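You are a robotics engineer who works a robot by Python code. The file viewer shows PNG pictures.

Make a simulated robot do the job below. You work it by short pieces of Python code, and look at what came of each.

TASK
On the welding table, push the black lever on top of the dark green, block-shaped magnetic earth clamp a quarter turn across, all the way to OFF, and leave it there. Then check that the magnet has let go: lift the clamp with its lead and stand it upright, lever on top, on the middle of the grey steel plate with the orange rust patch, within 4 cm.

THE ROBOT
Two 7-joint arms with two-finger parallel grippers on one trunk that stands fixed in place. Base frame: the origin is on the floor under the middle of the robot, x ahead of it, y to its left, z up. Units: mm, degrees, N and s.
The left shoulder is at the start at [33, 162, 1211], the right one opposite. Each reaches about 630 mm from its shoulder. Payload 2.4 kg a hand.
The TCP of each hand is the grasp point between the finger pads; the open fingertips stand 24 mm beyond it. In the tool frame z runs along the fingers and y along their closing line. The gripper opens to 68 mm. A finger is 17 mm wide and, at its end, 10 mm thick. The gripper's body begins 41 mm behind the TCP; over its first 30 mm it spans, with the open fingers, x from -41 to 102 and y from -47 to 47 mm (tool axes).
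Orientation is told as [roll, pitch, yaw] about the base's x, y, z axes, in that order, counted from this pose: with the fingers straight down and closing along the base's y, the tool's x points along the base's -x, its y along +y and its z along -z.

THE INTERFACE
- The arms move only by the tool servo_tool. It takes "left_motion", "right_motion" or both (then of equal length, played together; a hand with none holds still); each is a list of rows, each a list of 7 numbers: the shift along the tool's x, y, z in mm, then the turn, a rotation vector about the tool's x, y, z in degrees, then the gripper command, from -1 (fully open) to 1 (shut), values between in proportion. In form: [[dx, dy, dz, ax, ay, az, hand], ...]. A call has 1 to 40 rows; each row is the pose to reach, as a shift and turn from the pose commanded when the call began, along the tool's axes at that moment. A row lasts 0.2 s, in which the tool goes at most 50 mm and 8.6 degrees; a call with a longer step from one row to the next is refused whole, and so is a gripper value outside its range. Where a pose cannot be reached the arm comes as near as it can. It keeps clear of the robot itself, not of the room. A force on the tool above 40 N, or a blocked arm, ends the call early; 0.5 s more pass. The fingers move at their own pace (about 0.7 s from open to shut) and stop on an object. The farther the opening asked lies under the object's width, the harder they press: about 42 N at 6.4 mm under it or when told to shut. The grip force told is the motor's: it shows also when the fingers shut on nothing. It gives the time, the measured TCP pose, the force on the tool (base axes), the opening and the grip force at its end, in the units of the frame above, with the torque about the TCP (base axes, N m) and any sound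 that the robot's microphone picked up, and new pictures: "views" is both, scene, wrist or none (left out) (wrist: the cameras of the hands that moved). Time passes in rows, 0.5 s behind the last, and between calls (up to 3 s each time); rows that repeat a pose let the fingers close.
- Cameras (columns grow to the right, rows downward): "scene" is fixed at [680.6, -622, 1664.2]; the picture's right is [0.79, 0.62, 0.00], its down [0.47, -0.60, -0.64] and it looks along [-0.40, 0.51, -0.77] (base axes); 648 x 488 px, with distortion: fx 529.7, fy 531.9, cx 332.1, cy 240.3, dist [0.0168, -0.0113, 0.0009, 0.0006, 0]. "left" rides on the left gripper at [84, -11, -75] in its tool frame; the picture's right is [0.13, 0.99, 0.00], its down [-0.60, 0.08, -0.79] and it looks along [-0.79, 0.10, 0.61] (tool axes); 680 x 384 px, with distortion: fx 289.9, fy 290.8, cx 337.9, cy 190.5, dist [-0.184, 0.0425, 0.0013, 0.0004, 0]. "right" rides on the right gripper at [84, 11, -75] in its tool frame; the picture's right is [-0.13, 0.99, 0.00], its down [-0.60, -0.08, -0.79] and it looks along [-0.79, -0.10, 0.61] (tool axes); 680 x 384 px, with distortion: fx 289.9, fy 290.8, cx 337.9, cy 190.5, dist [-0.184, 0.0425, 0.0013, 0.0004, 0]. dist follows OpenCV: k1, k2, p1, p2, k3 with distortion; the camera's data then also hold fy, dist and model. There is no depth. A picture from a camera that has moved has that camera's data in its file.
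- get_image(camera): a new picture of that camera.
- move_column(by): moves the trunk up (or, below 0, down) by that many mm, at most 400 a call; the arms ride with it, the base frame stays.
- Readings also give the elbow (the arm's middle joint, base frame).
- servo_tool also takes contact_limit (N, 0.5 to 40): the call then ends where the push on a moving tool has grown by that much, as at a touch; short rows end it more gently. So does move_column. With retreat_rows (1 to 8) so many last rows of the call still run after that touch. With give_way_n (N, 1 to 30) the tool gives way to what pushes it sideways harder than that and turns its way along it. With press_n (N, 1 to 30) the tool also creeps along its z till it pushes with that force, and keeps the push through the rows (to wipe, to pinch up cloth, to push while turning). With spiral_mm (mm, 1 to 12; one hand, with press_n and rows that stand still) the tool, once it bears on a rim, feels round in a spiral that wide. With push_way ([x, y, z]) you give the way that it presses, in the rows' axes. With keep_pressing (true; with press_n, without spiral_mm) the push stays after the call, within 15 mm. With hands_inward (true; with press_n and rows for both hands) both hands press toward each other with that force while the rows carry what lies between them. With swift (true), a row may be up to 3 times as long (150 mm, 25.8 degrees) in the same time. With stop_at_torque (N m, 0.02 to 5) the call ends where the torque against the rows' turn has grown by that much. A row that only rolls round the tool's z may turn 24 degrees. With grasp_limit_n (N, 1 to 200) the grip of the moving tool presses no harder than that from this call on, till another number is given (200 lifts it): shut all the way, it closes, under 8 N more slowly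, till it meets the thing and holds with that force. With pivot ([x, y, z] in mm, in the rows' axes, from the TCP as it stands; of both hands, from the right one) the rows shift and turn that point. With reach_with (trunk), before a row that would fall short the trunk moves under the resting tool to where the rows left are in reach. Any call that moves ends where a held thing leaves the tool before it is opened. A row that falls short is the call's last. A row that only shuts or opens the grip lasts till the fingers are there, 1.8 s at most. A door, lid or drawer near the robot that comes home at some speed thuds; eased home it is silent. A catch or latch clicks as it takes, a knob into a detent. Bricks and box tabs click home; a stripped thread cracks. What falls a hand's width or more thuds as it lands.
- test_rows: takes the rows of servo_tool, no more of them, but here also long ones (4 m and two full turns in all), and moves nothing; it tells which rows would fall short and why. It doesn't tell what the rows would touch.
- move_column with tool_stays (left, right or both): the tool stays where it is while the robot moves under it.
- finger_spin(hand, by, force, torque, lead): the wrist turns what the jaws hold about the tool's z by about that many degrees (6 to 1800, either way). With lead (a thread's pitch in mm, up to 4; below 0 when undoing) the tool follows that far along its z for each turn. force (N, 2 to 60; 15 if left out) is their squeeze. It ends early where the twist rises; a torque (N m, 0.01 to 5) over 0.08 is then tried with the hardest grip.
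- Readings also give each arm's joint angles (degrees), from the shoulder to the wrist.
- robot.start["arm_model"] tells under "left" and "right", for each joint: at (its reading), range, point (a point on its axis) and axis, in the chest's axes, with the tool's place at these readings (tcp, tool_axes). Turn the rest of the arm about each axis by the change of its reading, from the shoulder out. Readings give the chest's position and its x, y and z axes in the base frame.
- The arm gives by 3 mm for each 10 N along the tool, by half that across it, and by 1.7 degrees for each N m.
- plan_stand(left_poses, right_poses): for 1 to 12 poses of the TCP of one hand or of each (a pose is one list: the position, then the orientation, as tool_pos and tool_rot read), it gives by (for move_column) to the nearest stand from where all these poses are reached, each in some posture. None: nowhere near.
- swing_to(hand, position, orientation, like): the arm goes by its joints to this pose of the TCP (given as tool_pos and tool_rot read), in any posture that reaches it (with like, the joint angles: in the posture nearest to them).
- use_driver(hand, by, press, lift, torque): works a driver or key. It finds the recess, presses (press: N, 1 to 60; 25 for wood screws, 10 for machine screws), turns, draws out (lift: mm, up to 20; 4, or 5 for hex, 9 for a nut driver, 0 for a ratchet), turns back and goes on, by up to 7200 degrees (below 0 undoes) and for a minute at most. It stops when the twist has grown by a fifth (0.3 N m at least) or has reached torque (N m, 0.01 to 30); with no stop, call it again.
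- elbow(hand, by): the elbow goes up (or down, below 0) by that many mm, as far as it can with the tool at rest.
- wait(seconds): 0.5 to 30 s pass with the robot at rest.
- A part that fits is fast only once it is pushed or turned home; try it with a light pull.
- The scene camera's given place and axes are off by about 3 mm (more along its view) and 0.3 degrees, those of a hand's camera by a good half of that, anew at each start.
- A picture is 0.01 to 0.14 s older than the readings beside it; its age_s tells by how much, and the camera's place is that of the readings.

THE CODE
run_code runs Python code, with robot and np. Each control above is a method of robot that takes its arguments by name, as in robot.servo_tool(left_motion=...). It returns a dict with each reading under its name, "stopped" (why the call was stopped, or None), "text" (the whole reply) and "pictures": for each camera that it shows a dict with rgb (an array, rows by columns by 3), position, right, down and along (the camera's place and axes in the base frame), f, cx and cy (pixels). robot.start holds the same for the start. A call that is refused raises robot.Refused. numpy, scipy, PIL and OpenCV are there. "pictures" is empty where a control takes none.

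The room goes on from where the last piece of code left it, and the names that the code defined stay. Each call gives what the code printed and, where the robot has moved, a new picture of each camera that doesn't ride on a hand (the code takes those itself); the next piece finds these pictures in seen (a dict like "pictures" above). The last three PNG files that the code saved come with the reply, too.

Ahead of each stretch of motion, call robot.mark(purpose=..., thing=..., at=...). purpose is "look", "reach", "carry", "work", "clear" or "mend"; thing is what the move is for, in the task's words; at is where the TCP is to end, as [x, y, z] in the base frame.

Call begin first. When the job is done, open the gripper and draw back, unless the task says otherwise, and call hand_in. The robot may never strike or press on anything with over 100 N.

Request:
begin()

```text
The code runs in /workdir/runs/start0.
clock: 0.0
left_tool_pos: [325.7, 24.6, 1243.4]
left_tool_rot: [0.1, 0.1, 0.0]
left_ft_force: [0.0, 0.0, 0.1]
left_moment: [0.0, -0.03, 0.03]
left_grip_width: 68.0
left_finger_force: 0.0
left_joint angles: [115.2, 17.0, -71.9, 84.4, 110.6, -115.2, 75.5]
left_elbow: [248.7, 209.4, 1308.4]
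right_tool_pos: [231.9, -232.2, 1207.5]
right_tool_rot: [0.0, 0.1, 0.0]
right_ft_force: [0.5, 0.3, 1.4]
right_moment: [-0.03, 0.01, 0.01]
right_grip_width: 68.1
right_finger_force: 0.0
right_joint angles: [129.2, 73.6, -85.3, 124.3, 122.8, -115.3, 58.6]
right_elbow: [105.2, -384.5, 1267.3]
trunk travel left (down, up): [-425.0, 425.0]
chest position: [17.6, -1.2, 1211.6]
chest axes: [[0.9983, 0.0003, -0.0574], [-0.0002, 1.0, 0.0015], [0.0574, -0.0015, 0.9983]]
at 0 s; pictures: scene
```

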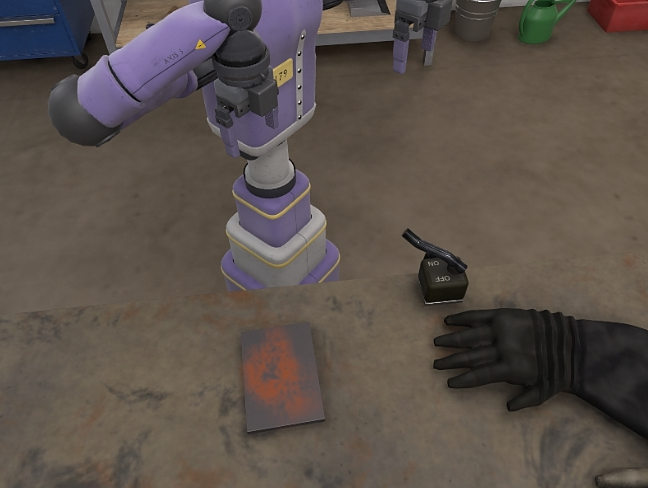

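```python
from PIL import Image
import cv2
print(robot.start.keys())
print(robot.start['text'])
ims={}
for c in ['scene','left','right']:
    r=robot.get_image(camera=c)
    p=r['pictures'][c]; ims[c]=p
    print(c,{k:v for k,v in p.items() if k!='rgb'})
Image.fromarray(ims['scene']['rgb']).crop((380,200,500,320)).resize((960,960),Image.BICUBIC).save('a.png')
Image.fromarray(ims['left']['rgb']).resize((1360,768),Image.BICUBIC).save('b.png')
Image.fromarray(ims['right']['rgb']).resize((1360,768),Image.BICUBIC).save('c.png')
print(robot.start['arm_model'])
```

```text
dict_keys(['stopped', 'text', 'clock', 'left_tool_pos', 'left_tool_rot', 'left_ft_force', 'left_moment', 'left_grip_width', 'left_finger_force', 'left_joint angles', 'left_elbow', 'right_tool_pos', 'right_tool_rot', 'right_ft_force', 'right_moment', 'right_grip_width', 'right_finger_force', 'right_joint angles', 'right_elbow', 'trunk travel left (down, up)', 'chest position', 'chest axes', 'pictures', 'arm_model'])
clock: 0.0
left_tool_pos: [325.7, 24.6, 1243.4]
left_tool_rot: [0.1, 0.1, 0.0]
left_ft_force: [0.0, 0.0, 0.1]
left_moment: [0.0, -0.03, 0.03]
left_grip_width: 68.0
left_finger_force: 0.0
left_joint angles: [115.2, 17.0, -71.9, 84.4, 110.6, -115.2, 75.5]
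left_elbow: [248.7, 209.4, 1308.4]
right_tool_pos: [231.9, -232.2, 1207.5]
right_tool_rot: [0.0, 0.1, 0.0]
right_ft_force: [0.5, 0.3, 1.4]
right_moment: [-0.03, 0.01, 0.01]
right_grip_width: 68.1
right_finger_force: 0.0
right_joint angles: [129.2, 73.6, -85.3, 124.3, 122.8, -115.3, 58.6]
right_elbow: [105.2, -384.5, 1267.3]
trunk travel left (down, up): [-425.0, 425.0]
chest position: [17.6, -1.2, 1211.6]
chest axes: [[0.9983, 0.0003, -0.0574], [-0.0002, 1.0, 0.0015], [0.0574, -0.0015, 0.9983]]
scene {'position': array([ 680.6, -622. , 1664.2]), 'right': array([0.7878, 0.6159, 0.    ]), 'down': array([ 0.4719, -0.6037, -0.6425]), 'along': array([-0.3957,  0.5062, -0.7663]), 'f': 529.7, 'cx': 332.1, 'cy': 240.3, 'fy': 531.9, 'dist': array([ 0.0168, -0.0113,  0.0009,  0.0006,  0.    ]), 'model': 'radial', 'age_s': 0.028}
left {'position': array([ 244.1,   11.4, 1318.4]), 'right': array([-0.1297,  0.9915,  0.0016]), 'down': array([0.6034, 0.0776, 0.7936]), 'along': array([ 0.7868,  0.1038, -0.6084]), 'f': 289.9, 'cx': 337.9, 'cy': 190.5, 'fy': 290.8, 'dist': array([-0.184 ,  0.0425,  0.0013,  0.0004,  0.    ]), 'model': 'radial', 'age_s': 0.023}
right {'position': array([ 145.7, -222.3, 1282.6]), 'right': array([1.277e-01, 9.918e-01, 2.000e-04]), 'down': array([ 0.6049, -0.0781,  0.7925]), 'along': array([ 0.7861, -0.1011, -0.6099]), 'f': 289.9, 'cx': 337.9, 'cy': 190.5, 'fy': 290.8, 'dist': array([-0.184 ,  0.0425,  0.0013,  0.0004,  0.    ]), 'model': 'radial', 'age_s': 0.034}
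{'left': {'at': [115.23, 17.04, -71.89, 84.44, 110.65, -115.16, 75.52], 'range': [[-66.0, 170.0], [-23.0, 147.0], [-147.0, 147.0], [2.0, 144.0], [-164.0, 164.0], [-115.0, 115.0], [-172.0, 172.0]], 'point': [[15.1, 102.9, 0.0], [15.1, 164.1, -0.1], [77.0, 185.1, 29.3], [224.7, 210.5, 108.6], [261.1, 158.6, 149.4], [291.3, 27.2, 215.4], [294.5, 27.1, 160.5]], 'axis': [[-0.0001, -1.0, 0.0015], [-0.4298, 0.0014, 0.9029], [-0.8633, -0.2936, -0.4105], [0.4908, -0.2984, -0.8186], [-0.201, 0.8754, -0.4396], [-0.9664, -0.2506, -0.0572], [-0.0596, 0.0019, 0.9982]], 'slides': [False, False, False, False, False, False, False], 'tcp': [301.2, 26.9, 49.7], 'tool_axes': [[-0.9982, -0.0005, -0.0596], [-0.0004, 1.0, -0.0019], [0.0596, -0.0019, -0.9982]]}, 'right': {'at': [129.22, 73.57, -85.26, 124.27, 122.81, -115.3, 58.56], 'range': [[-66.0, 170.0], [-23.0, 147.0], [-147.0, 147.0], [2.0, 144.0], [-164.0, 164.0], [-115.0, 115.0], [-172.0, 172.0]], 'point': [[15.1, -99.3, 0.3], [15.1, -160.4, 0.4], [30.7, -229.2, 13.4], [85.2, -382.4, 61.3], [131.4, -344.3, 107.1], [198.0, -228.1, 175.0], [201.4, -228.3, 120.1]], 'axis': [[-0.0001, -1.0, 0.0015], [0.6354, -0.0012, -0.7722], [0.2183, -0.9589, 0.1812], [-0.6944, -0.0222, 0.7192], [0.4436, 0.7737, 0.4523], [0.8524, -0.5201, 0.0535], [0.0605, -0.0035, -0.9982]], 'slides': [False, False, False, False, False, False, False], 'tcp': [208.1, -228.7, 9.3], 'tool_axes': [[-0.9982, -0.0017, -0.0605], [-0.0015, 1.0, -0.0036], [0.0605, -0.0035, -0.9982]]}}
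at 0 s; pictures: a.png, b.png, c.png
```

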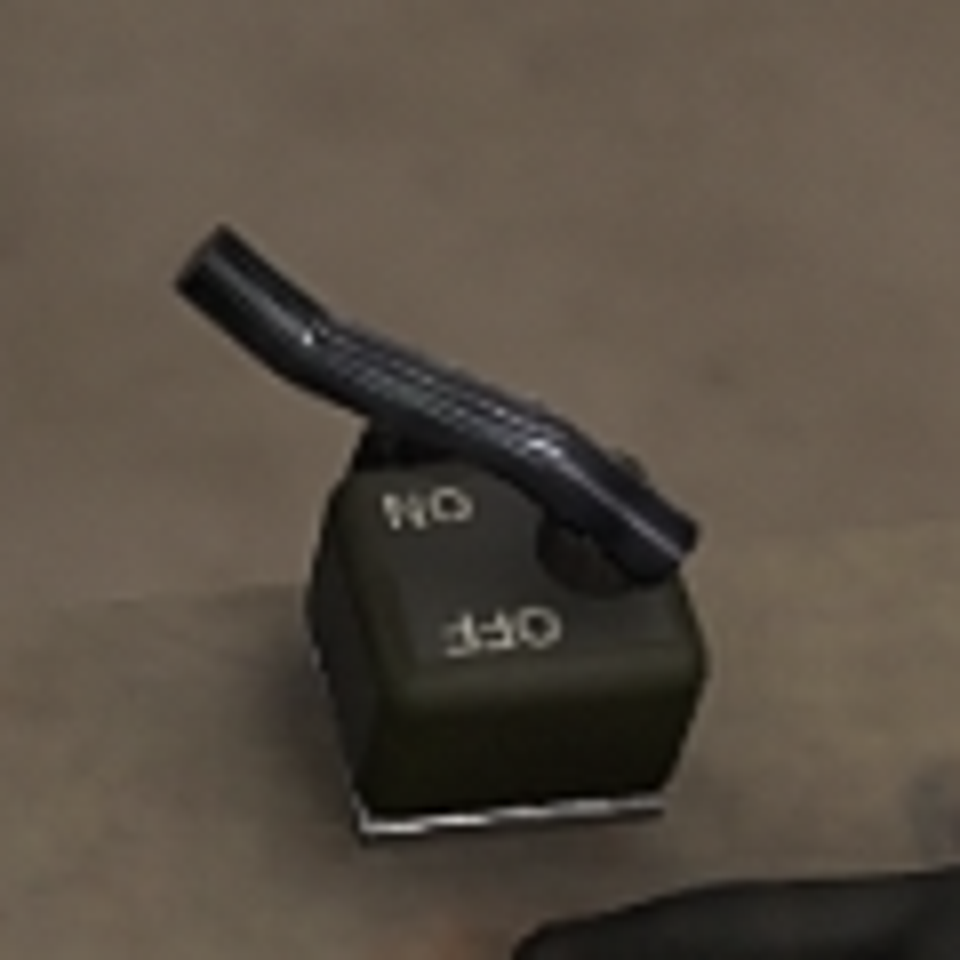

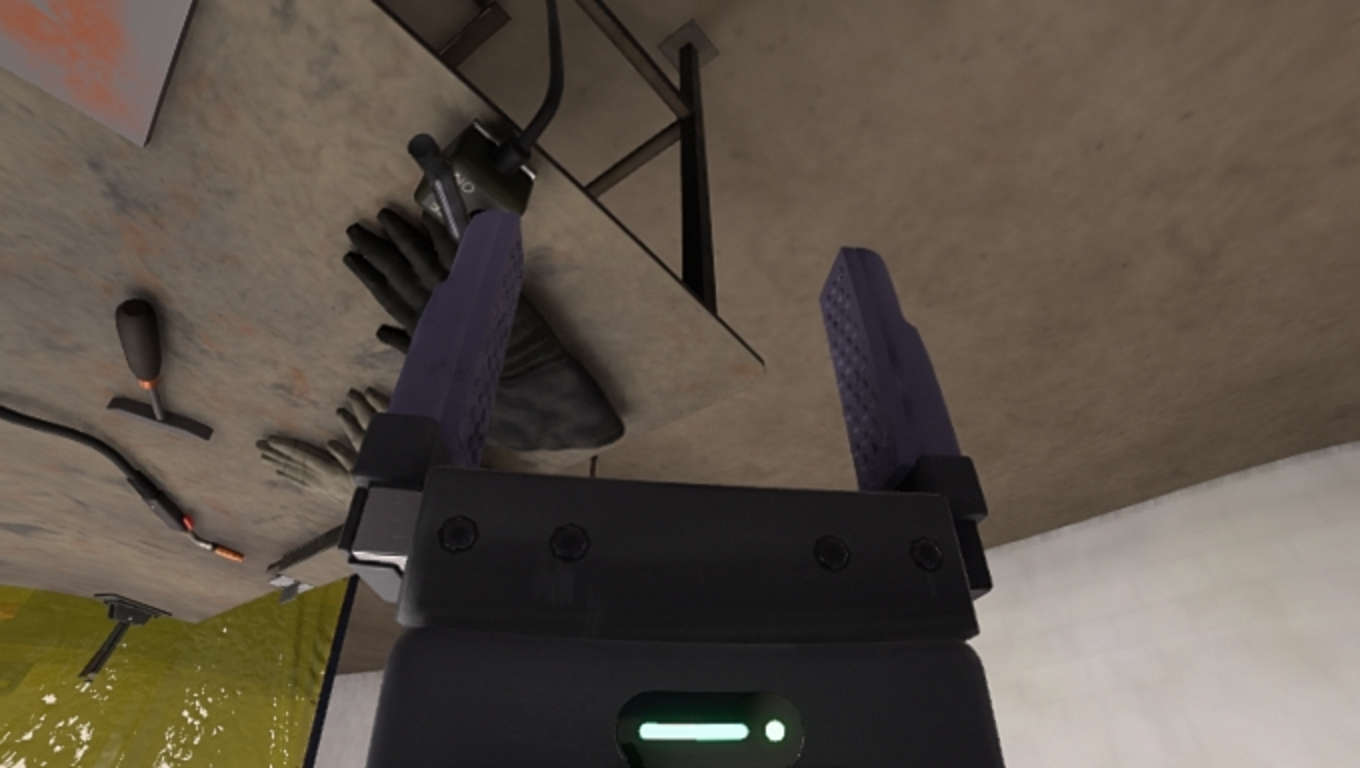

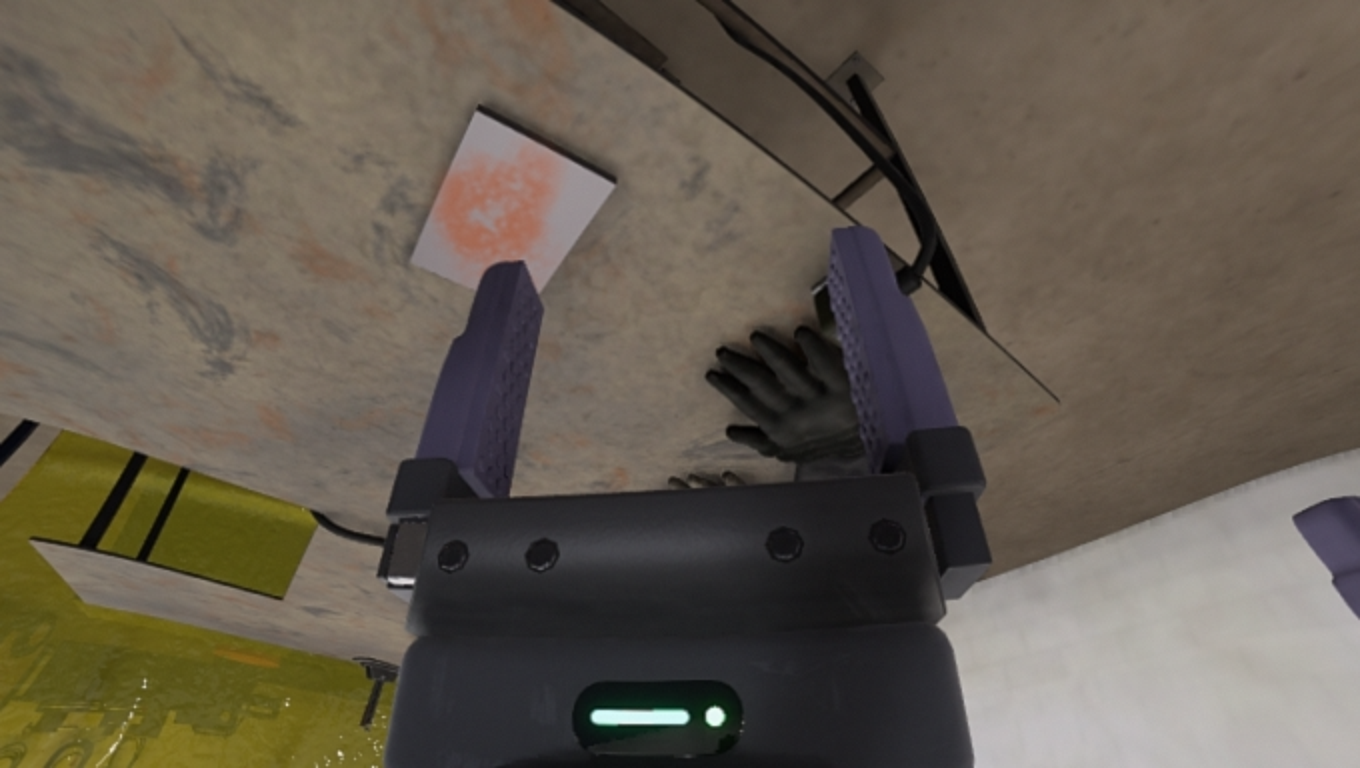

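```python
from scipy.spatial.transform import Rotation as Rot
def K(p): return np.array([[p['f'],0,p['cx']],[0,p['fy'],p['cy']],[0,0,1.]])
def Rm(p): return np.array([p['right'],p['down'],p['along']])
def ray(p,uv):
    x=cv2.undistortPointsIter(np.array([[uv]],float),K(p),np.array(p['dist']),None,None,(3,100,1e-9))[0,0]
    d=Rm(p).T@np.array([x[0],x[1],1]); return np.array(p['position'],float),d/np.linalg.norm(d)
def proj(p,X):
    X=np.atleast_2d(np.array(X,float)); Xc=(X-p['position'])@Rm(p).T
    return cv2.projectPoints(Xc,np.zeros(3),np.zeros(3),K(p),np.array(p['dist']))[0][:,0]
def tri(*obs):
    A=np.zeros((3,3));b=np.zeros(3)
    for p,uv in obs:
        o,d=ray(p,uv);M=np.eye(3)-np.outer(d,d);A+=M;b+=M@o
    X=np.linalg.solve(A,b)
    return X.round(1),[ (proj(p,X)[0]-uv).round(1) for p,uv in obs]
def onz(p,uv,z):
    o,d=ray(p,uv);return (o+d*(z-o[2])/d[2]).round(1)
def crop(p,box,s,name,gamma=1.0,pts=None,grid=10):
    from PIL import ImageDraw
    a=(255*(p['rgb']/255.)**gamma).astype(np.uint8)
    im=Image.fromarray(a).crop(box).resize(((box[2]-box[0])*s,(box[3]-box[1])*s),Image.BICUBIC)
    d=ImageDraw.Draw(im)
    if grid:
        for u in range((box[0]//grid+1)*grid,box[2],grid):
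            x=(u-box[0]+.5)*s; d.line([x,0,x,8],fill='yellow'); d.text((x-8,10),str(u),fill='yellow')
        for v in range((box[1]//grid+1)*grid,box[3],grid):
            y=(v-box[1]+.5)*s; d.line([0,y,8,y],fill='yellow'); d.text((10,y-5),str(v),fill='yellow')
    if pts is not None:
        for q in pts:
            q=proj(p,q); q=[((u-box[0]+.5)*s,(v-box[1]+.5)*s) for u,v in q]
            if len(q)>1: d.line(q,fill='red')
            else: d.ellipse([q[0][0]-3,q[0][1]-3,q[0][0]+3,q[0][1]+3],outline='cyan')
    im.save(name)
S0,L0,R0=ims['scene'],ims['left'],ims['right']
crop(L0,(185,35,295,135),9,'a.png',0.6)
crop(S0,(390,215,490,315),9,'b.png',0.6)
crop(S0,(220,300,350,450),6,'c.png',0.8)
print(tri((S0,(241,331)),(R0,(239.5,53))))
print(tri((S0,(309,321.5)),(R0,(307.5,91))))
print(tri((S0,(247.5,431)),(R0,(205,131))))
print(tri((S0,(324,418.5)),(L0,(71.5,72.5))))
print('lever tip',tri((S0,(406,233)),(L0,(210,72.5))))
print('ON',tri((S0,(433,263)),(L0,(232,91.5))))
```

```text
(array([ 299.3, -371.2,  924.4]), [array([-0.5,  0.1]), array([0.6, 0.3])])
(array([ 373. , -292.9,  924.6]), [array([-1.5,  0.6]), array([1.7, 0.8])])
(array([ 418.4, -479.7,  924.7]), [array([-0.4,  0.1]), array([0.4, 0.1])])
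(array([ 491.6, -399.8,  924.5]), [array([-0.3, -0. ]), array([0.3, 0.3])])
lever tip (array([ 429.7, -112.7, 1018.9]), [array([-1.7,  0.3]), array([1.6, 1.9])])
ON (array([ 483.7, -104.7,  975.5]), [array([-1. ,  0.2]), array([0.7, 0.9])])
at 0 s; pictures: a.png, b.png, c.png
```

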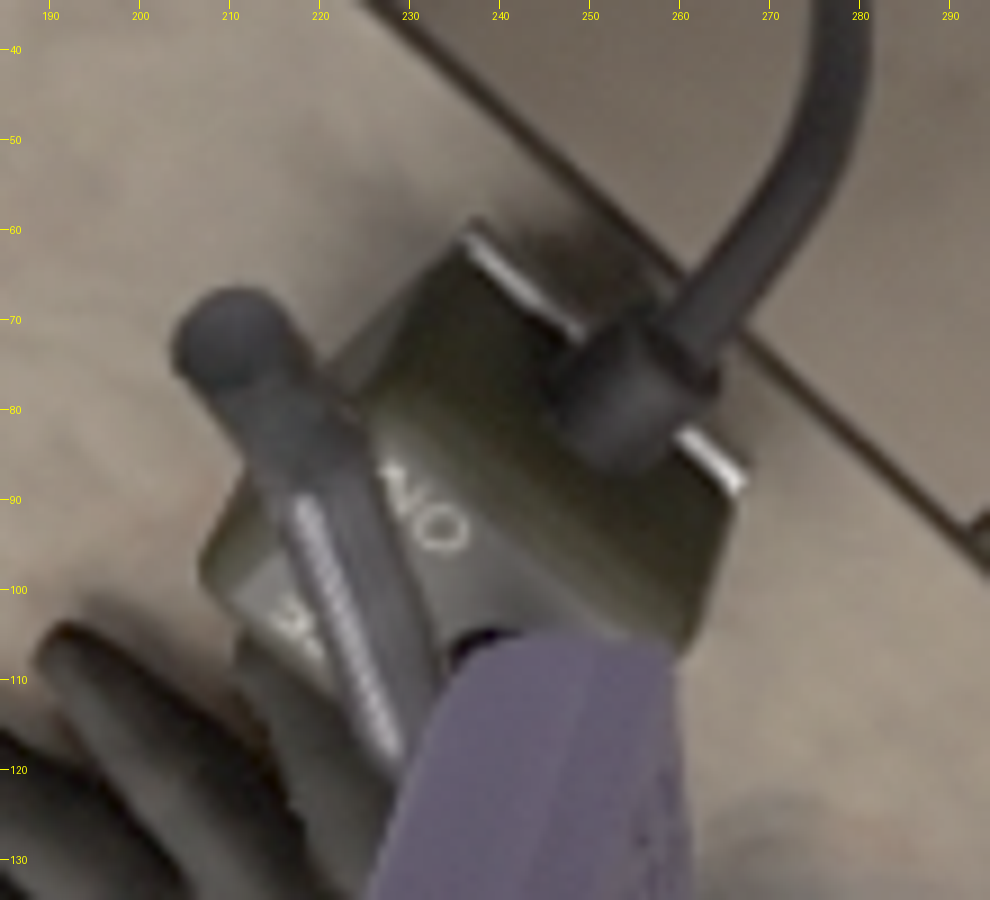

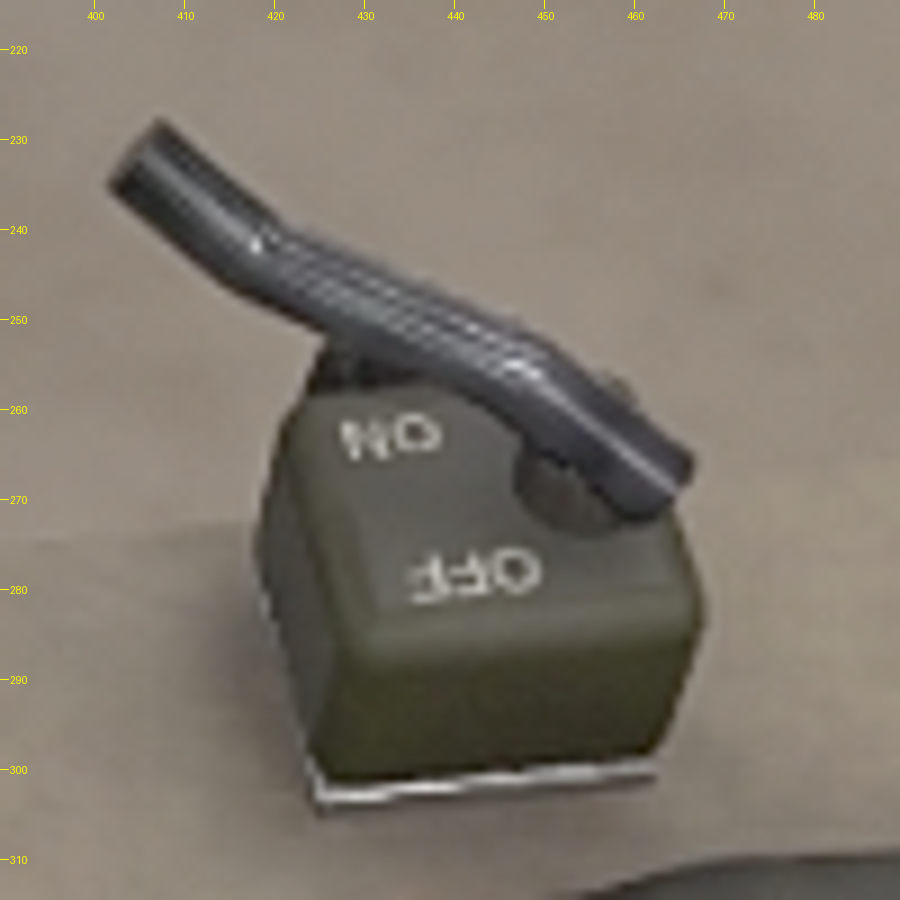

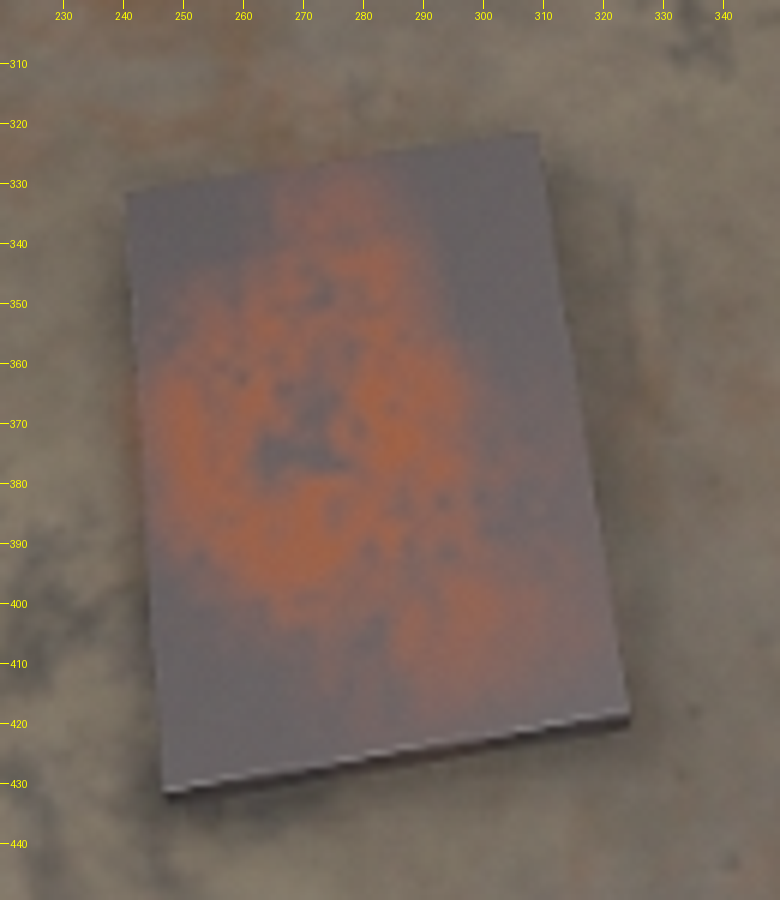

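```python
for z in (914,917,920):
    print(z,'base S',[onz(S0,uv,z) for uv in [(424.7,304.5),(462.5,301.5),(418,279)]])
    print(z,'base L',[onz(L0,uv,z) for uv in [(237.2,58.8),(268,87)]])
    print('edge S',[onz(S0,uv,z) for uv in [(0,314),(390,274.5),(490,263.5)]])
    print('edge L',[onz(L0,uv,z) for uv in [(224,35),(295,99.5),(381,182)]])
print('ON N',tri((S0,(430,263.3)),(L0,(229.2,89.3))))
print('ON O',tri((S0,(436,262.7)),(L0,(233.6,93.2))))
print('OFF F2',tri((S0,(436.7,278.8)),(L0,(217,103))))
print('lever tip',tri((S0,(404.7,231.7)),(L0,(210.3,72.2))))
print('bend1',tri((S0,(417.5,243.3)),(L0,(218,84))))
print('bend2',tri((S0,(447,256.3)),(L0,(229,114))))
for z in (975,980,990,1000):
    print(z,'hub',onz(S0,(454,267),z),'end',onz(S0,(463,268),z))
crop(R0,(330,0,560,220),4,'a.png',0.6,grid=20)
crop(L0,(150,0,400,230),4,'b.png',0.6,grid=20)
crop(S0,(300,180,648,488),3,'c.png',0.6,grid=20)
```

```text
914 base S [array([ 501.6, -141. ,  914. ]), array([548.5, -96.7, 914. ]), array([ 464.9, -103.3,  914. ])]
914 base L [array([ 465. , -111.5,  914. ]), array([511.4, -66.2, 914. ])]
edge S [array([ -41.5, -588.1,  914. ]), array([ 421.1, -125.3,  914. ]), array([547.6,   4.4, 914. ])]
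edge L [array([ 428. , -127.4,  914. ]), array([531.3, -22. , 914. ]), array([724.2, 171.2, 914. ])]
917 base S [array([ 502.3, -142.9,  917. ]), array([549. , -98.8, 917. ]), array([ 465.7, -105.4,  917. ])]
917 base L [array([ 463.3, -110.6,  917. ]), array([509.4, -65.6, 917. ])]
edge S [array([ -38.6, -588.3,  917. ]), array([ 422.2, -127.3,  917. ]), array([548.1,   1.9, 917. ])]
edge L [array([ 426.6, -126.4,  917. ]), array([529.2, -21.8, 917. ]), array([720.7, 170. , 917. ])]
920 base S [array([ 503.1, -144.8,  920. ]), array([ 549.5, -100.9,  920. ]), array([ 466.6, -107.4,  920. ])]
920 base L [array([ 461.7, -109.7,  920. ]), array([507.5, -65. , 920. ])]
edge S [array([ -35.7, -588.4,  920. ]), array([ 423.2, -129.3,  920. ]), array([ 5.486e+02, -6.000e-01,  9.200e+02])]
edge L [array([ 425.2, -125.3,  920. ]), array([527.1, -21.5, 920. ]), array([717.1, 168.8, 920. ])]
ON N (array([ 480.2, -108.3,  975.6]), [array([-0.9,  0.2]), array([0.7, 0.9])])
ON O (array([ 486.9, -102.2,  975.9]), [array([-1.5,  0.3]), array([1.1, 1.4])])
OFF F2 (array([ 504.8, -129.4,  976.4]), [array([-1.2,  0.3]), array([0.9, 1.1])])
lever tip (array([ 427.6, -112.2, 1020.3]), [array([-1.2,  0.2]), array([1.1, 1.4])])
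bend1 (array([ 452.1, -110.2, 1007.4]), [array([-1.4,  0.3]), array([1.2, 1.4])])
bend2 (array([ 501.8, -103. , 1004.8]), [array([-1.9,  0.5]), array([1.4, 1.8])])
975 hub [515.7 -89.  975. ] end [528.2 -81.8 975. ]
980 hub [516.9 -92.9 980. ] end [529.3 -85.7 980. ]
990 hub [ 519.3 -100.6  990. ] end [531.5 -93.5 990. ]
1000 hub [ 521.7 -108.3 1000. ] end [ 533.7 -101.4 1000. ]
at 0 s; pictures: a.png, b.png, c.png
```

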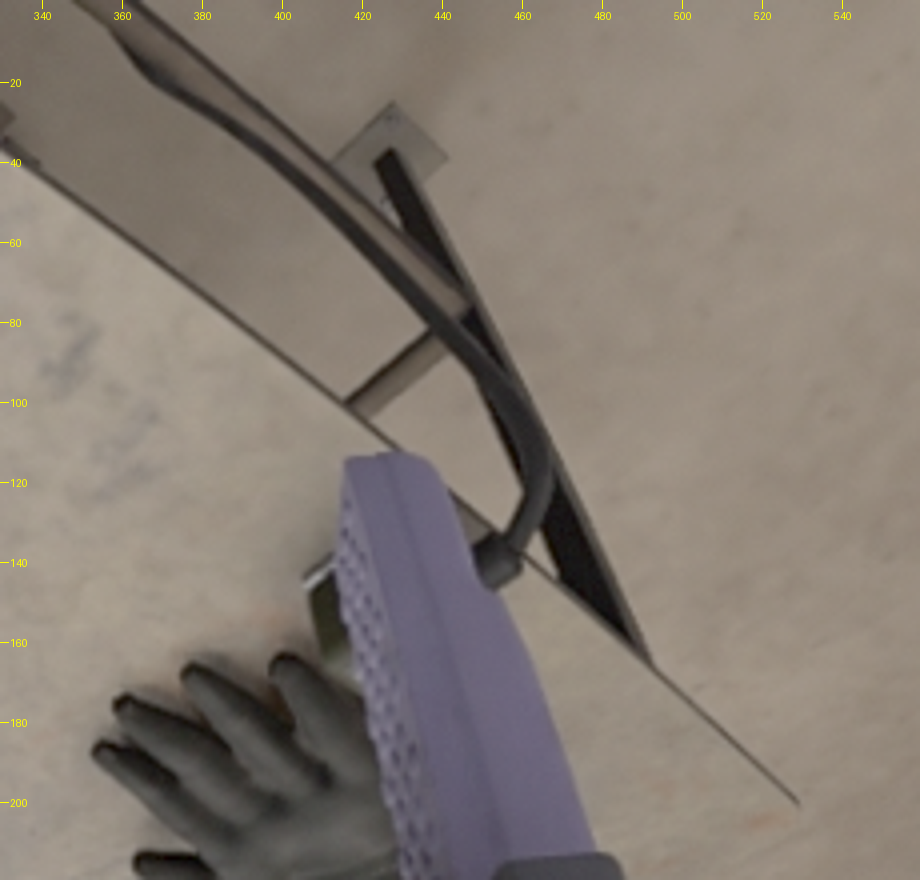

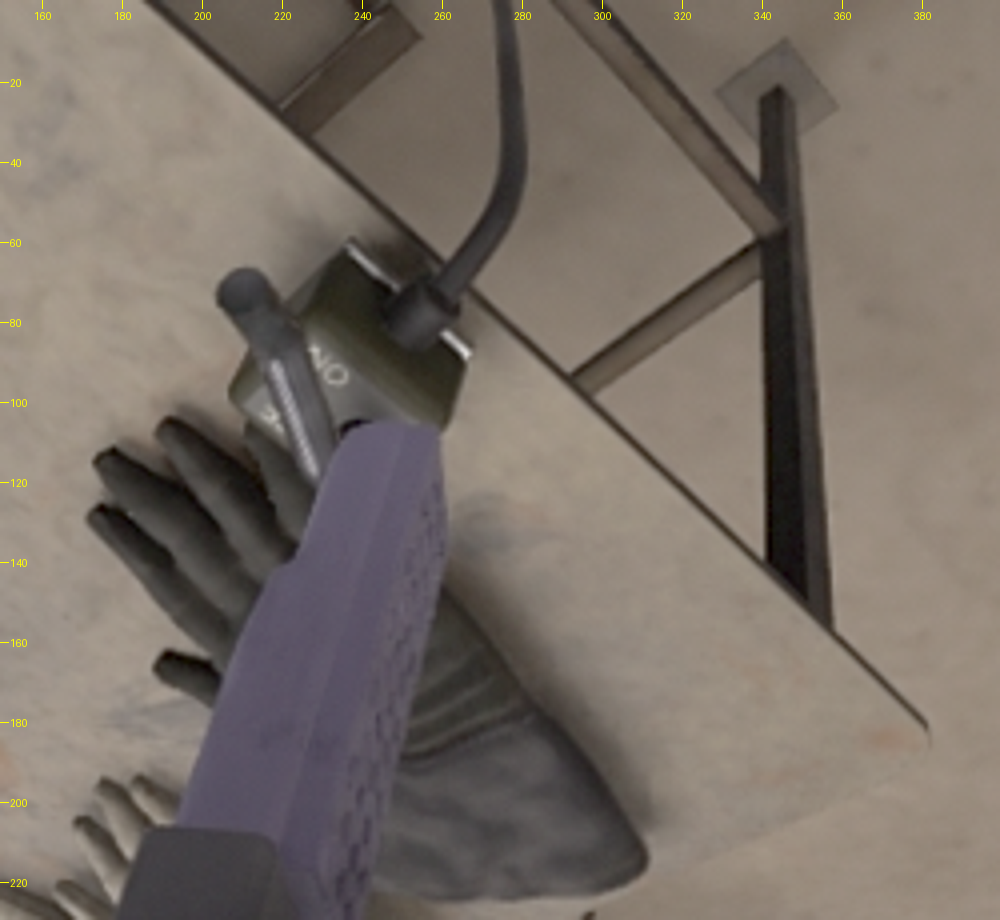

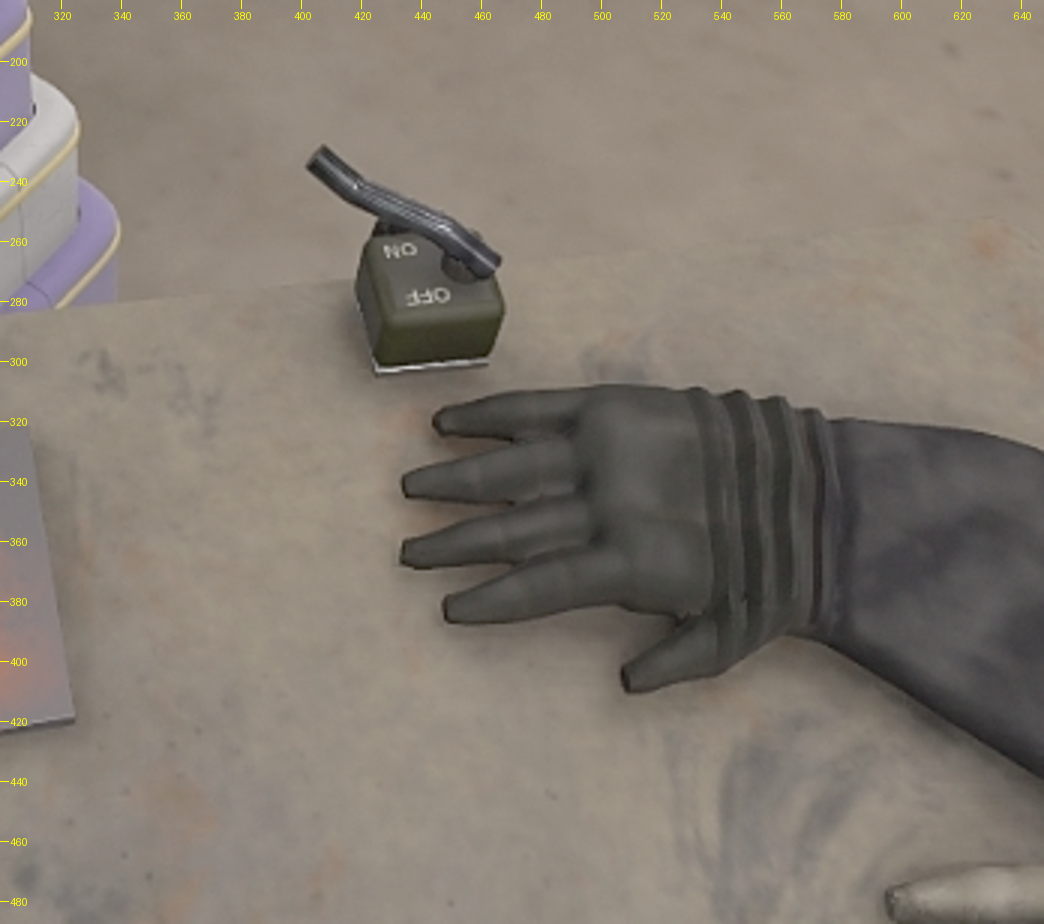

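```python
poses=[[445,-85,1090,0,0,44],[445,-85,1018,0,0,44],[470,-150,1018,0,0,44],[515,-172,1018,0,0,44],[520,-91,1060,0,0,44],[520,-91,977,0,0,44],[409,-372,1030,0,0,44],[409,-372,983,0,0,44]]
print(robot.plan_stand(right_poses=poses)['text'])
for p in poses: print(p,robot.plan_stand(right_poses=[p])['text'])
print('left',robot.plan_stand(left_poses=[[520,-91,977,0,0,44]])['text'])
# lead by epipolar search
Rl=np.array([(455,139),(459,134),(463,125),(464,115),(461,106),(456,98),(448,89),(438,79),(420,61),(400,42),(380,27),(365,15)],float)
from scipy.interpolate import interp1d
f=interp1d(np.arange(len(Rl)),Rl,axis=0)
for uv in [(256,77),(261,72),(268,62),(274,52),(277.5,42),(278,30),(277,15),(274.5,1)]:
    best=min((np.abs(np.array(tri((L0,uv),(R0,tuple(f(t))))[1])).sum(),t) for t in np.linspace(0,len(Rl)-1,200))
    print(uv,best,tri((L0,uv),(R0,tuple(f(best[1]))))[0])
```

```text
by: None
[445, -85, 1090, 0, 0, 44] by: 0.0
[445, -85, 1018, 0, 0, 44] by: -100.0
[470, -150, 1018, 0, 0, 44] by: -100.0
[515, -172, 1018, 0, 0, 44] by: None
[520, -91, 1060, 0, 0, 44] by: None
[520, -91, 977, 0, 0, 44] by: None
[409, -372, 1030, 0, 0, 44] by: 0.0
[409, -372, 983, 0, 0, 44] by: -100.0
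left by: None
(256, 77) (np.float64(3.5), np.float64(0.0)) [472.6 -76.  945.9]
(261, 72) (np.float64(0.1), np.float64(0.6080402010050252)) [469.1 -70.4 940.5]
(268, 62) (np.float64(0.30000000000000004), np.float64(1.8793969849246233)) [457.4 -61.4 930.9]
(274, 52) (np.float64(0.30000000000000004), np.float64(2.9296482412060305)) [449.8 -55.4 914. ]
(277.5, 42) (np.float64(0.0), np.float64(4.311557788944724)) [447.7 -54.7 884. ]
(278, 30) (np.float64(0.0), np.float64(6.135678391959799)) [451.4 -62.1 829.4]
(277, 15) (np.float64(0.0), np.float64(7.683417085427136)) [462.1 -79.  731.2]
(274.5, 1) (np.float64(0.0), np.float64(8.678391959798995)) [ 469.5 -101.2  625.2]
at 0 s; pictures: scene
```

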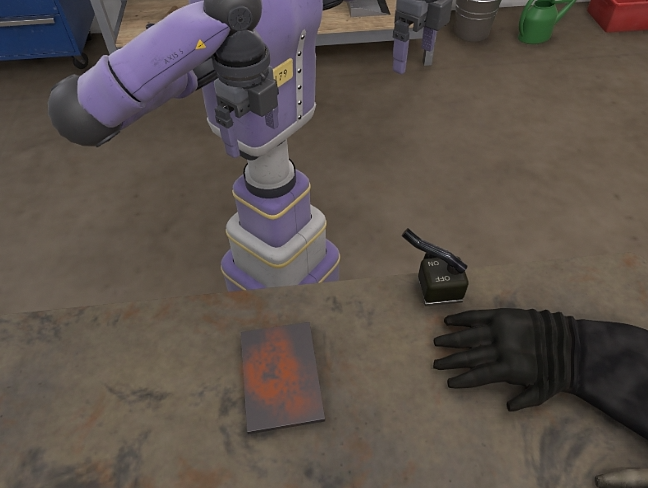

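```python
crop(S0,(190,20,300,170),7,'a.png',0.6)
crop(S0,(375,0,475,90),8,'b.png',0.6)
AM=robot.start['arm_model']['right']
P=np.array(AM['point']);A=np.array(AM['axis']);q0=np.array(AM['at']);rng=np.array(AM['range'])
print(np.linalg.norm(P[3]-P[1]),np.linalg.norm(P[5]-P[3]),np.linalg.norm(np.array(AM['tcp'])-P[5]))
def fk(q,cp,ca,allp=False):
    R=np.eye(3);t=np.zeros(3);pts=[]
    for i in range(7):
        pts.append(R@P[i]+t)
        Ri=Rot.from_rotvec(A[i]/np.linalg.norm(A[i])*np.radians(q[i]-q0[i])).as_matrix()
        t=R@(P[i]-Ri@P[i])+t;R=R@Ri
    C=np.array(ca).T
    pos=np.array(cp)+C@(R@np.array(AM['tcp'])+t);Rt=C@R@np.array(AM['tool_axes']).T
    if allp: return pos,Rt,[np.array(cp)+C@p for p in pts]
    return pos,Rt
cp=robot.start['chest position'];ca=robot.start['chest axes']
print(fk(q0,cp,ca,True))
for e in (2,10,20,30,40,50):
    q=q0.copy();q[3]=e;pp=fk(q,cp,ca,True)[2];print(e,np.linalg.norm(pp[5]-pp[1]))
```

```text
240.63835936940723 222.39608809509218 166.00861423432218
(array([ 225.92579, -229.85152, 1208.5962 ]), array([[-0.99997542, -0.00190409,  0.00310117],
       [-0.00190871,  1.00000495, -0.00198455],
       [-0.00310302, -0.00200778, -0.99998101]]), [array([  32.71141, -100.49592, 1210.8838 ]), array([  32.72937, -161.59607, 1210.89198]), array([  49.06281, -230.41089, 1222.87124]), array([ 106.25026, -383.66639, 1267.33171]), array([ 154.99302, -345.62123, 1310.45912]), array([ 225.35402, -229.5031 , 1374.59515]), array([ 225.59702, -229.61973, 1319.59302])])
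2 460.90815364065
10 462.87421607202396
20 462.1652274729507
30 457.94420941338404
40 450.2435191108826
50 439.1221461292171
at 0 s; pictures: a.png, b.png
```

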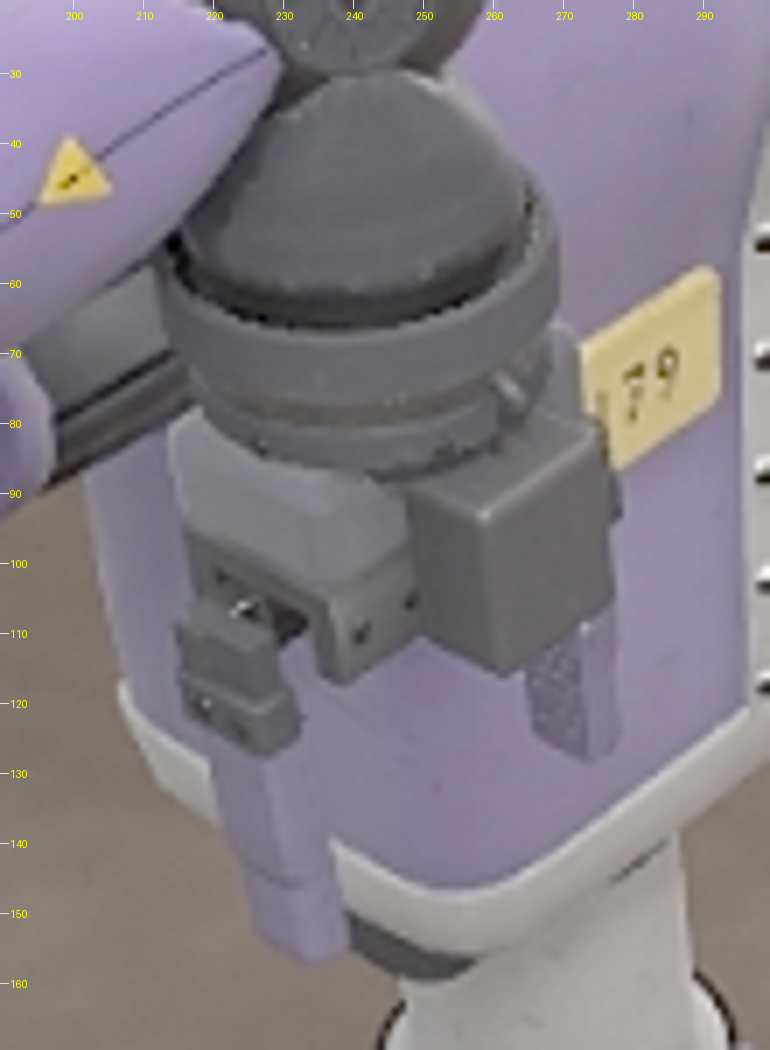

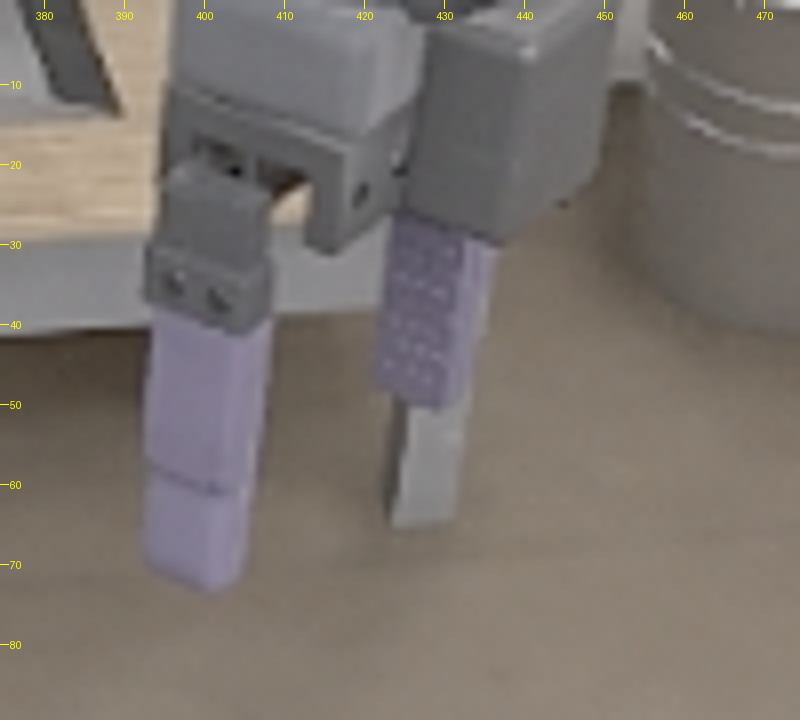

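```python
from scipy.spatial.transform import Slerp
R00=np.diag([-1.,1,-1])
def RofE(e): return Rot.from_euler('xyz',e,degrees=True).as_matrix()@R00
def EofR(R): return Rot.from_matrix(R@R00.T).as_euler('xyz',degrees=True)
cur={'p':np.array(robot.start['right_tool_pos']),'R':RofE(robot.start['right_tool_rot'])}
def rows(poses):
    out=[]
    for p,R,g in poses:
        d=cur['R'].T@(np.array(p)-cur['p']);a=Rot.from_matrix(cur['R'].T@R).as_rotvec(degrees=True)
        out.append([*map(float,d),*map(float,a),float(g)])
    return out
print(RofE([0,-45,44]).round(2))
seq=[([450,-82,1075],[0,-14,10]),([450,-82,1018],[0,-14,10]),([455,-125,1018],[0,-14,10]),([475,-155,1018],[0,-14,10]),([510,-168,1018],[0,-14,10]),([470,-175,1040],[0,-25,25]),([435,-170,1020],[0,-45,44]),([487,-122,973],[0,-45,44]),([487,-122,1020],[0,-45,44]),([430,-270,1020],[0,-45,44]),([376,-404,1010],[0,-45,44]),([376,-404,979],[0,-45,44])]
print(robot.test_rows(right_motion=rows([(p,RofE(e),1) for p,e in seq]))['text'])
from scipy.optimize import least_squares
def ik(p,R,qs,cp=cp,ca=ca,w=0.02):
    def f(q):
        a,b=fk(q,cp,ca);return np.r_[a+[6,-2,-1]-p,3*Rot.from_matrix(b@R.T).as_rotvec(degrees=True),w*(q-qs)]
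    s=least_squares(f,np.clip(qs,rng[:,0]+.1,rng[:,1]-.1),bounds=(rng[:,0],rng[:,1]));return s.x,np.linalg.norm(s.fun[:6])
q=q0.copy()
for p,e in seq:
    q,err=ik(np.array(p),RofE(e),q);print(p,e,q.round(0),round(err,1),fk(q,cp,ca,True)[2][3].round(0))
```

```text
[[-0.51 -0.69  0.51]
 [-0.49  0.72  0.49]
 [-0.71 -0.   -0.71]]
every row is in reach
[450, -82, 1075] [0, -14, 10] [102.  28. -98.  83.  89. -77.  45.] 0.0 [ 254. -251. 1243.]
[450, -82, 1018] [0, -14, 10] [  96.   28. -101.   83.   83.  -70.   47.] 0.0 [ 257. -249. 1216.]
[455, -125, 1018] [0, -14, 10] [  96.   34. -101.   83.   84.  -70.   41.] 0.0 [ 245. -275. 1215.]
[475, -155, 1018] [0, -14, 10] [  95.   35. -100.   75.   87.  -69.   31.] 0.0 [ 243. -278. 1212.]
[510, -168, 1018] [0, -14, 10] [ 93.  27. -98.  55.  90. -70.  18.] 0.0 [ 257. -249. 1205.]
[470, -175, 1040] [0, -25, 25] [ 94.  48. -96.  87.  84. -60.  16.] 0.0 [ 213. -321. 1212.]
[435, -170, 1020] [0, -45, 44] [ 83.  64. -94. 101.  90. -33.  -9.] 0.0 [ 160. -364. 1187.]
[487, -122, 973] [0, -45, 44] [ 78.  44. -94.  81.  90. -29. -12.] 0.0 [ 215. -310. 1159.]
[487, -122, 1020] [0, -45, 44] [ 84.  47. -93.  86.  90. -35.  -8.] 0.0 [ 212. -319. 1181.]
[430, -270, 1020] [0, -45, 44] [ 76.  73. -85.  88. 116. -41. -45.] 0.0 [ 125. -382. 1185.]
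[376, -404, 1010] [0, -45, 44] [ 68.  81. -82.  64. 140. -59. -82.] 0.0 [  91. -394. 1188.]
[376, -404, 979] [0, -45, 44] [ 63.  78. -82.  60. 145. -56. -88.] 0.0 [ 100. -390. 1177.]
at 0 s; pictures: scene
```

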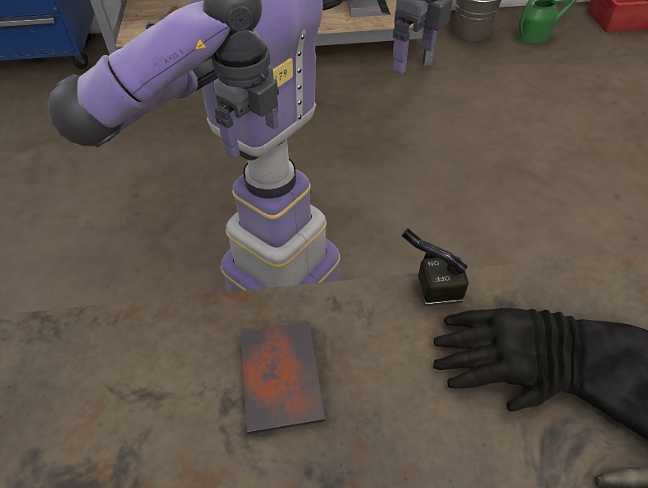

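```python
def ease(t): return t*t*(3-2*t)
def line(p1,R1,n,g0,g1,via=None):
    p0,Ra=cur['p'],cur['R'];sl=Slerp([0,1],Rot.from_matrix([Ra,R1]));out=[]
    ctrl=[p0]+[np.array(v,float) for v in (via or [])]+[np.array(p1,float)]
    for i in range(1,n+1):
        s=ease(i/n);c=ctrl
        while len(c)>1: c=[(1-s)*a+s*b for a,b in zip(c[:-1],c[1:])]
        out.append((c[0],sl(s).as_matrix(),g0+(g1-g0)*s))
    return out
def go(poses,**kw):
    r=robot.servo_tool(right_motion=rows(poses),**kw)
    if r['stopped']: cur['p']=np.array(r['right_tool_pos']);cur['R']=RofE(r['right_tool_rot'])
    else: cur['p']=np.array(poses[-1][0],float);cur['R']=poses[-1][1]
    print(r['text']);return r
Rp=RofE([0,-14,10])
robot.mark(purpose='reach',thing='black lever of the magnetic earth clamp',at=[450,-80,1075])
r=go(line([450,-80,1075],Rp,12,-1,1,via=[[400,-150,1150]]),views='both')
S1,R1=r['pictures']['scene'],r['pictures']['right'];L1=robot.get_image(camera='left')['pictures']['left']
crop(R1,(220,0,400,160),6,'a.png',0.6)
crop(L1,(150,0,330,160),6,'b.png',0.6)
```

```text
clock: 3.6
left_tool_pos: [325.7, 24.9, 1243.6]
left_tool_rot: [0.1, 0.2, 0.0]
left_ft_force: [0.1, -0.5, -0.3]
left_moment: [0.02, 0.02, 0.0]
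left_grip_width: 68.0
left_finger_force: 0.1
left_joint angles: [115.4, 16.9, -71.8, 84.6, 110.9, -115.3, 75.9]
left_elbow: [244.2, 207.4, 1307.0]
right_tool_pos: [448.1, -78.9, 1076.5]
right_tool_rot: [0.1, -13.8, 9.9]
right_ft_force: [-0.9, -0.3, -1.1]
right_moment: [-0.01, 0.04, 0.0]
right_grip_width: 0.0
right_finger_force: 32.4
right_joint angles: [101.5, 27.9, -96.0, 83.2, 87.6, -78.9, 46.0]
right_elbow: [257.2, -252.0, 1242.0]
right joints allow a turn about the tool's z of: [120.0, -210.0]
trunk travel left (down, up): [-425.0, 425.0]
chest position: [19.5, -0.1, 1210.7]
chest axes: [[0.9983, 0.0, -0.0587], [0.0, 1.0, 0.0005], [0.0587, -0.0005, 0.9983]]
at 4 s; pictures: scene, a.png, b.png
```

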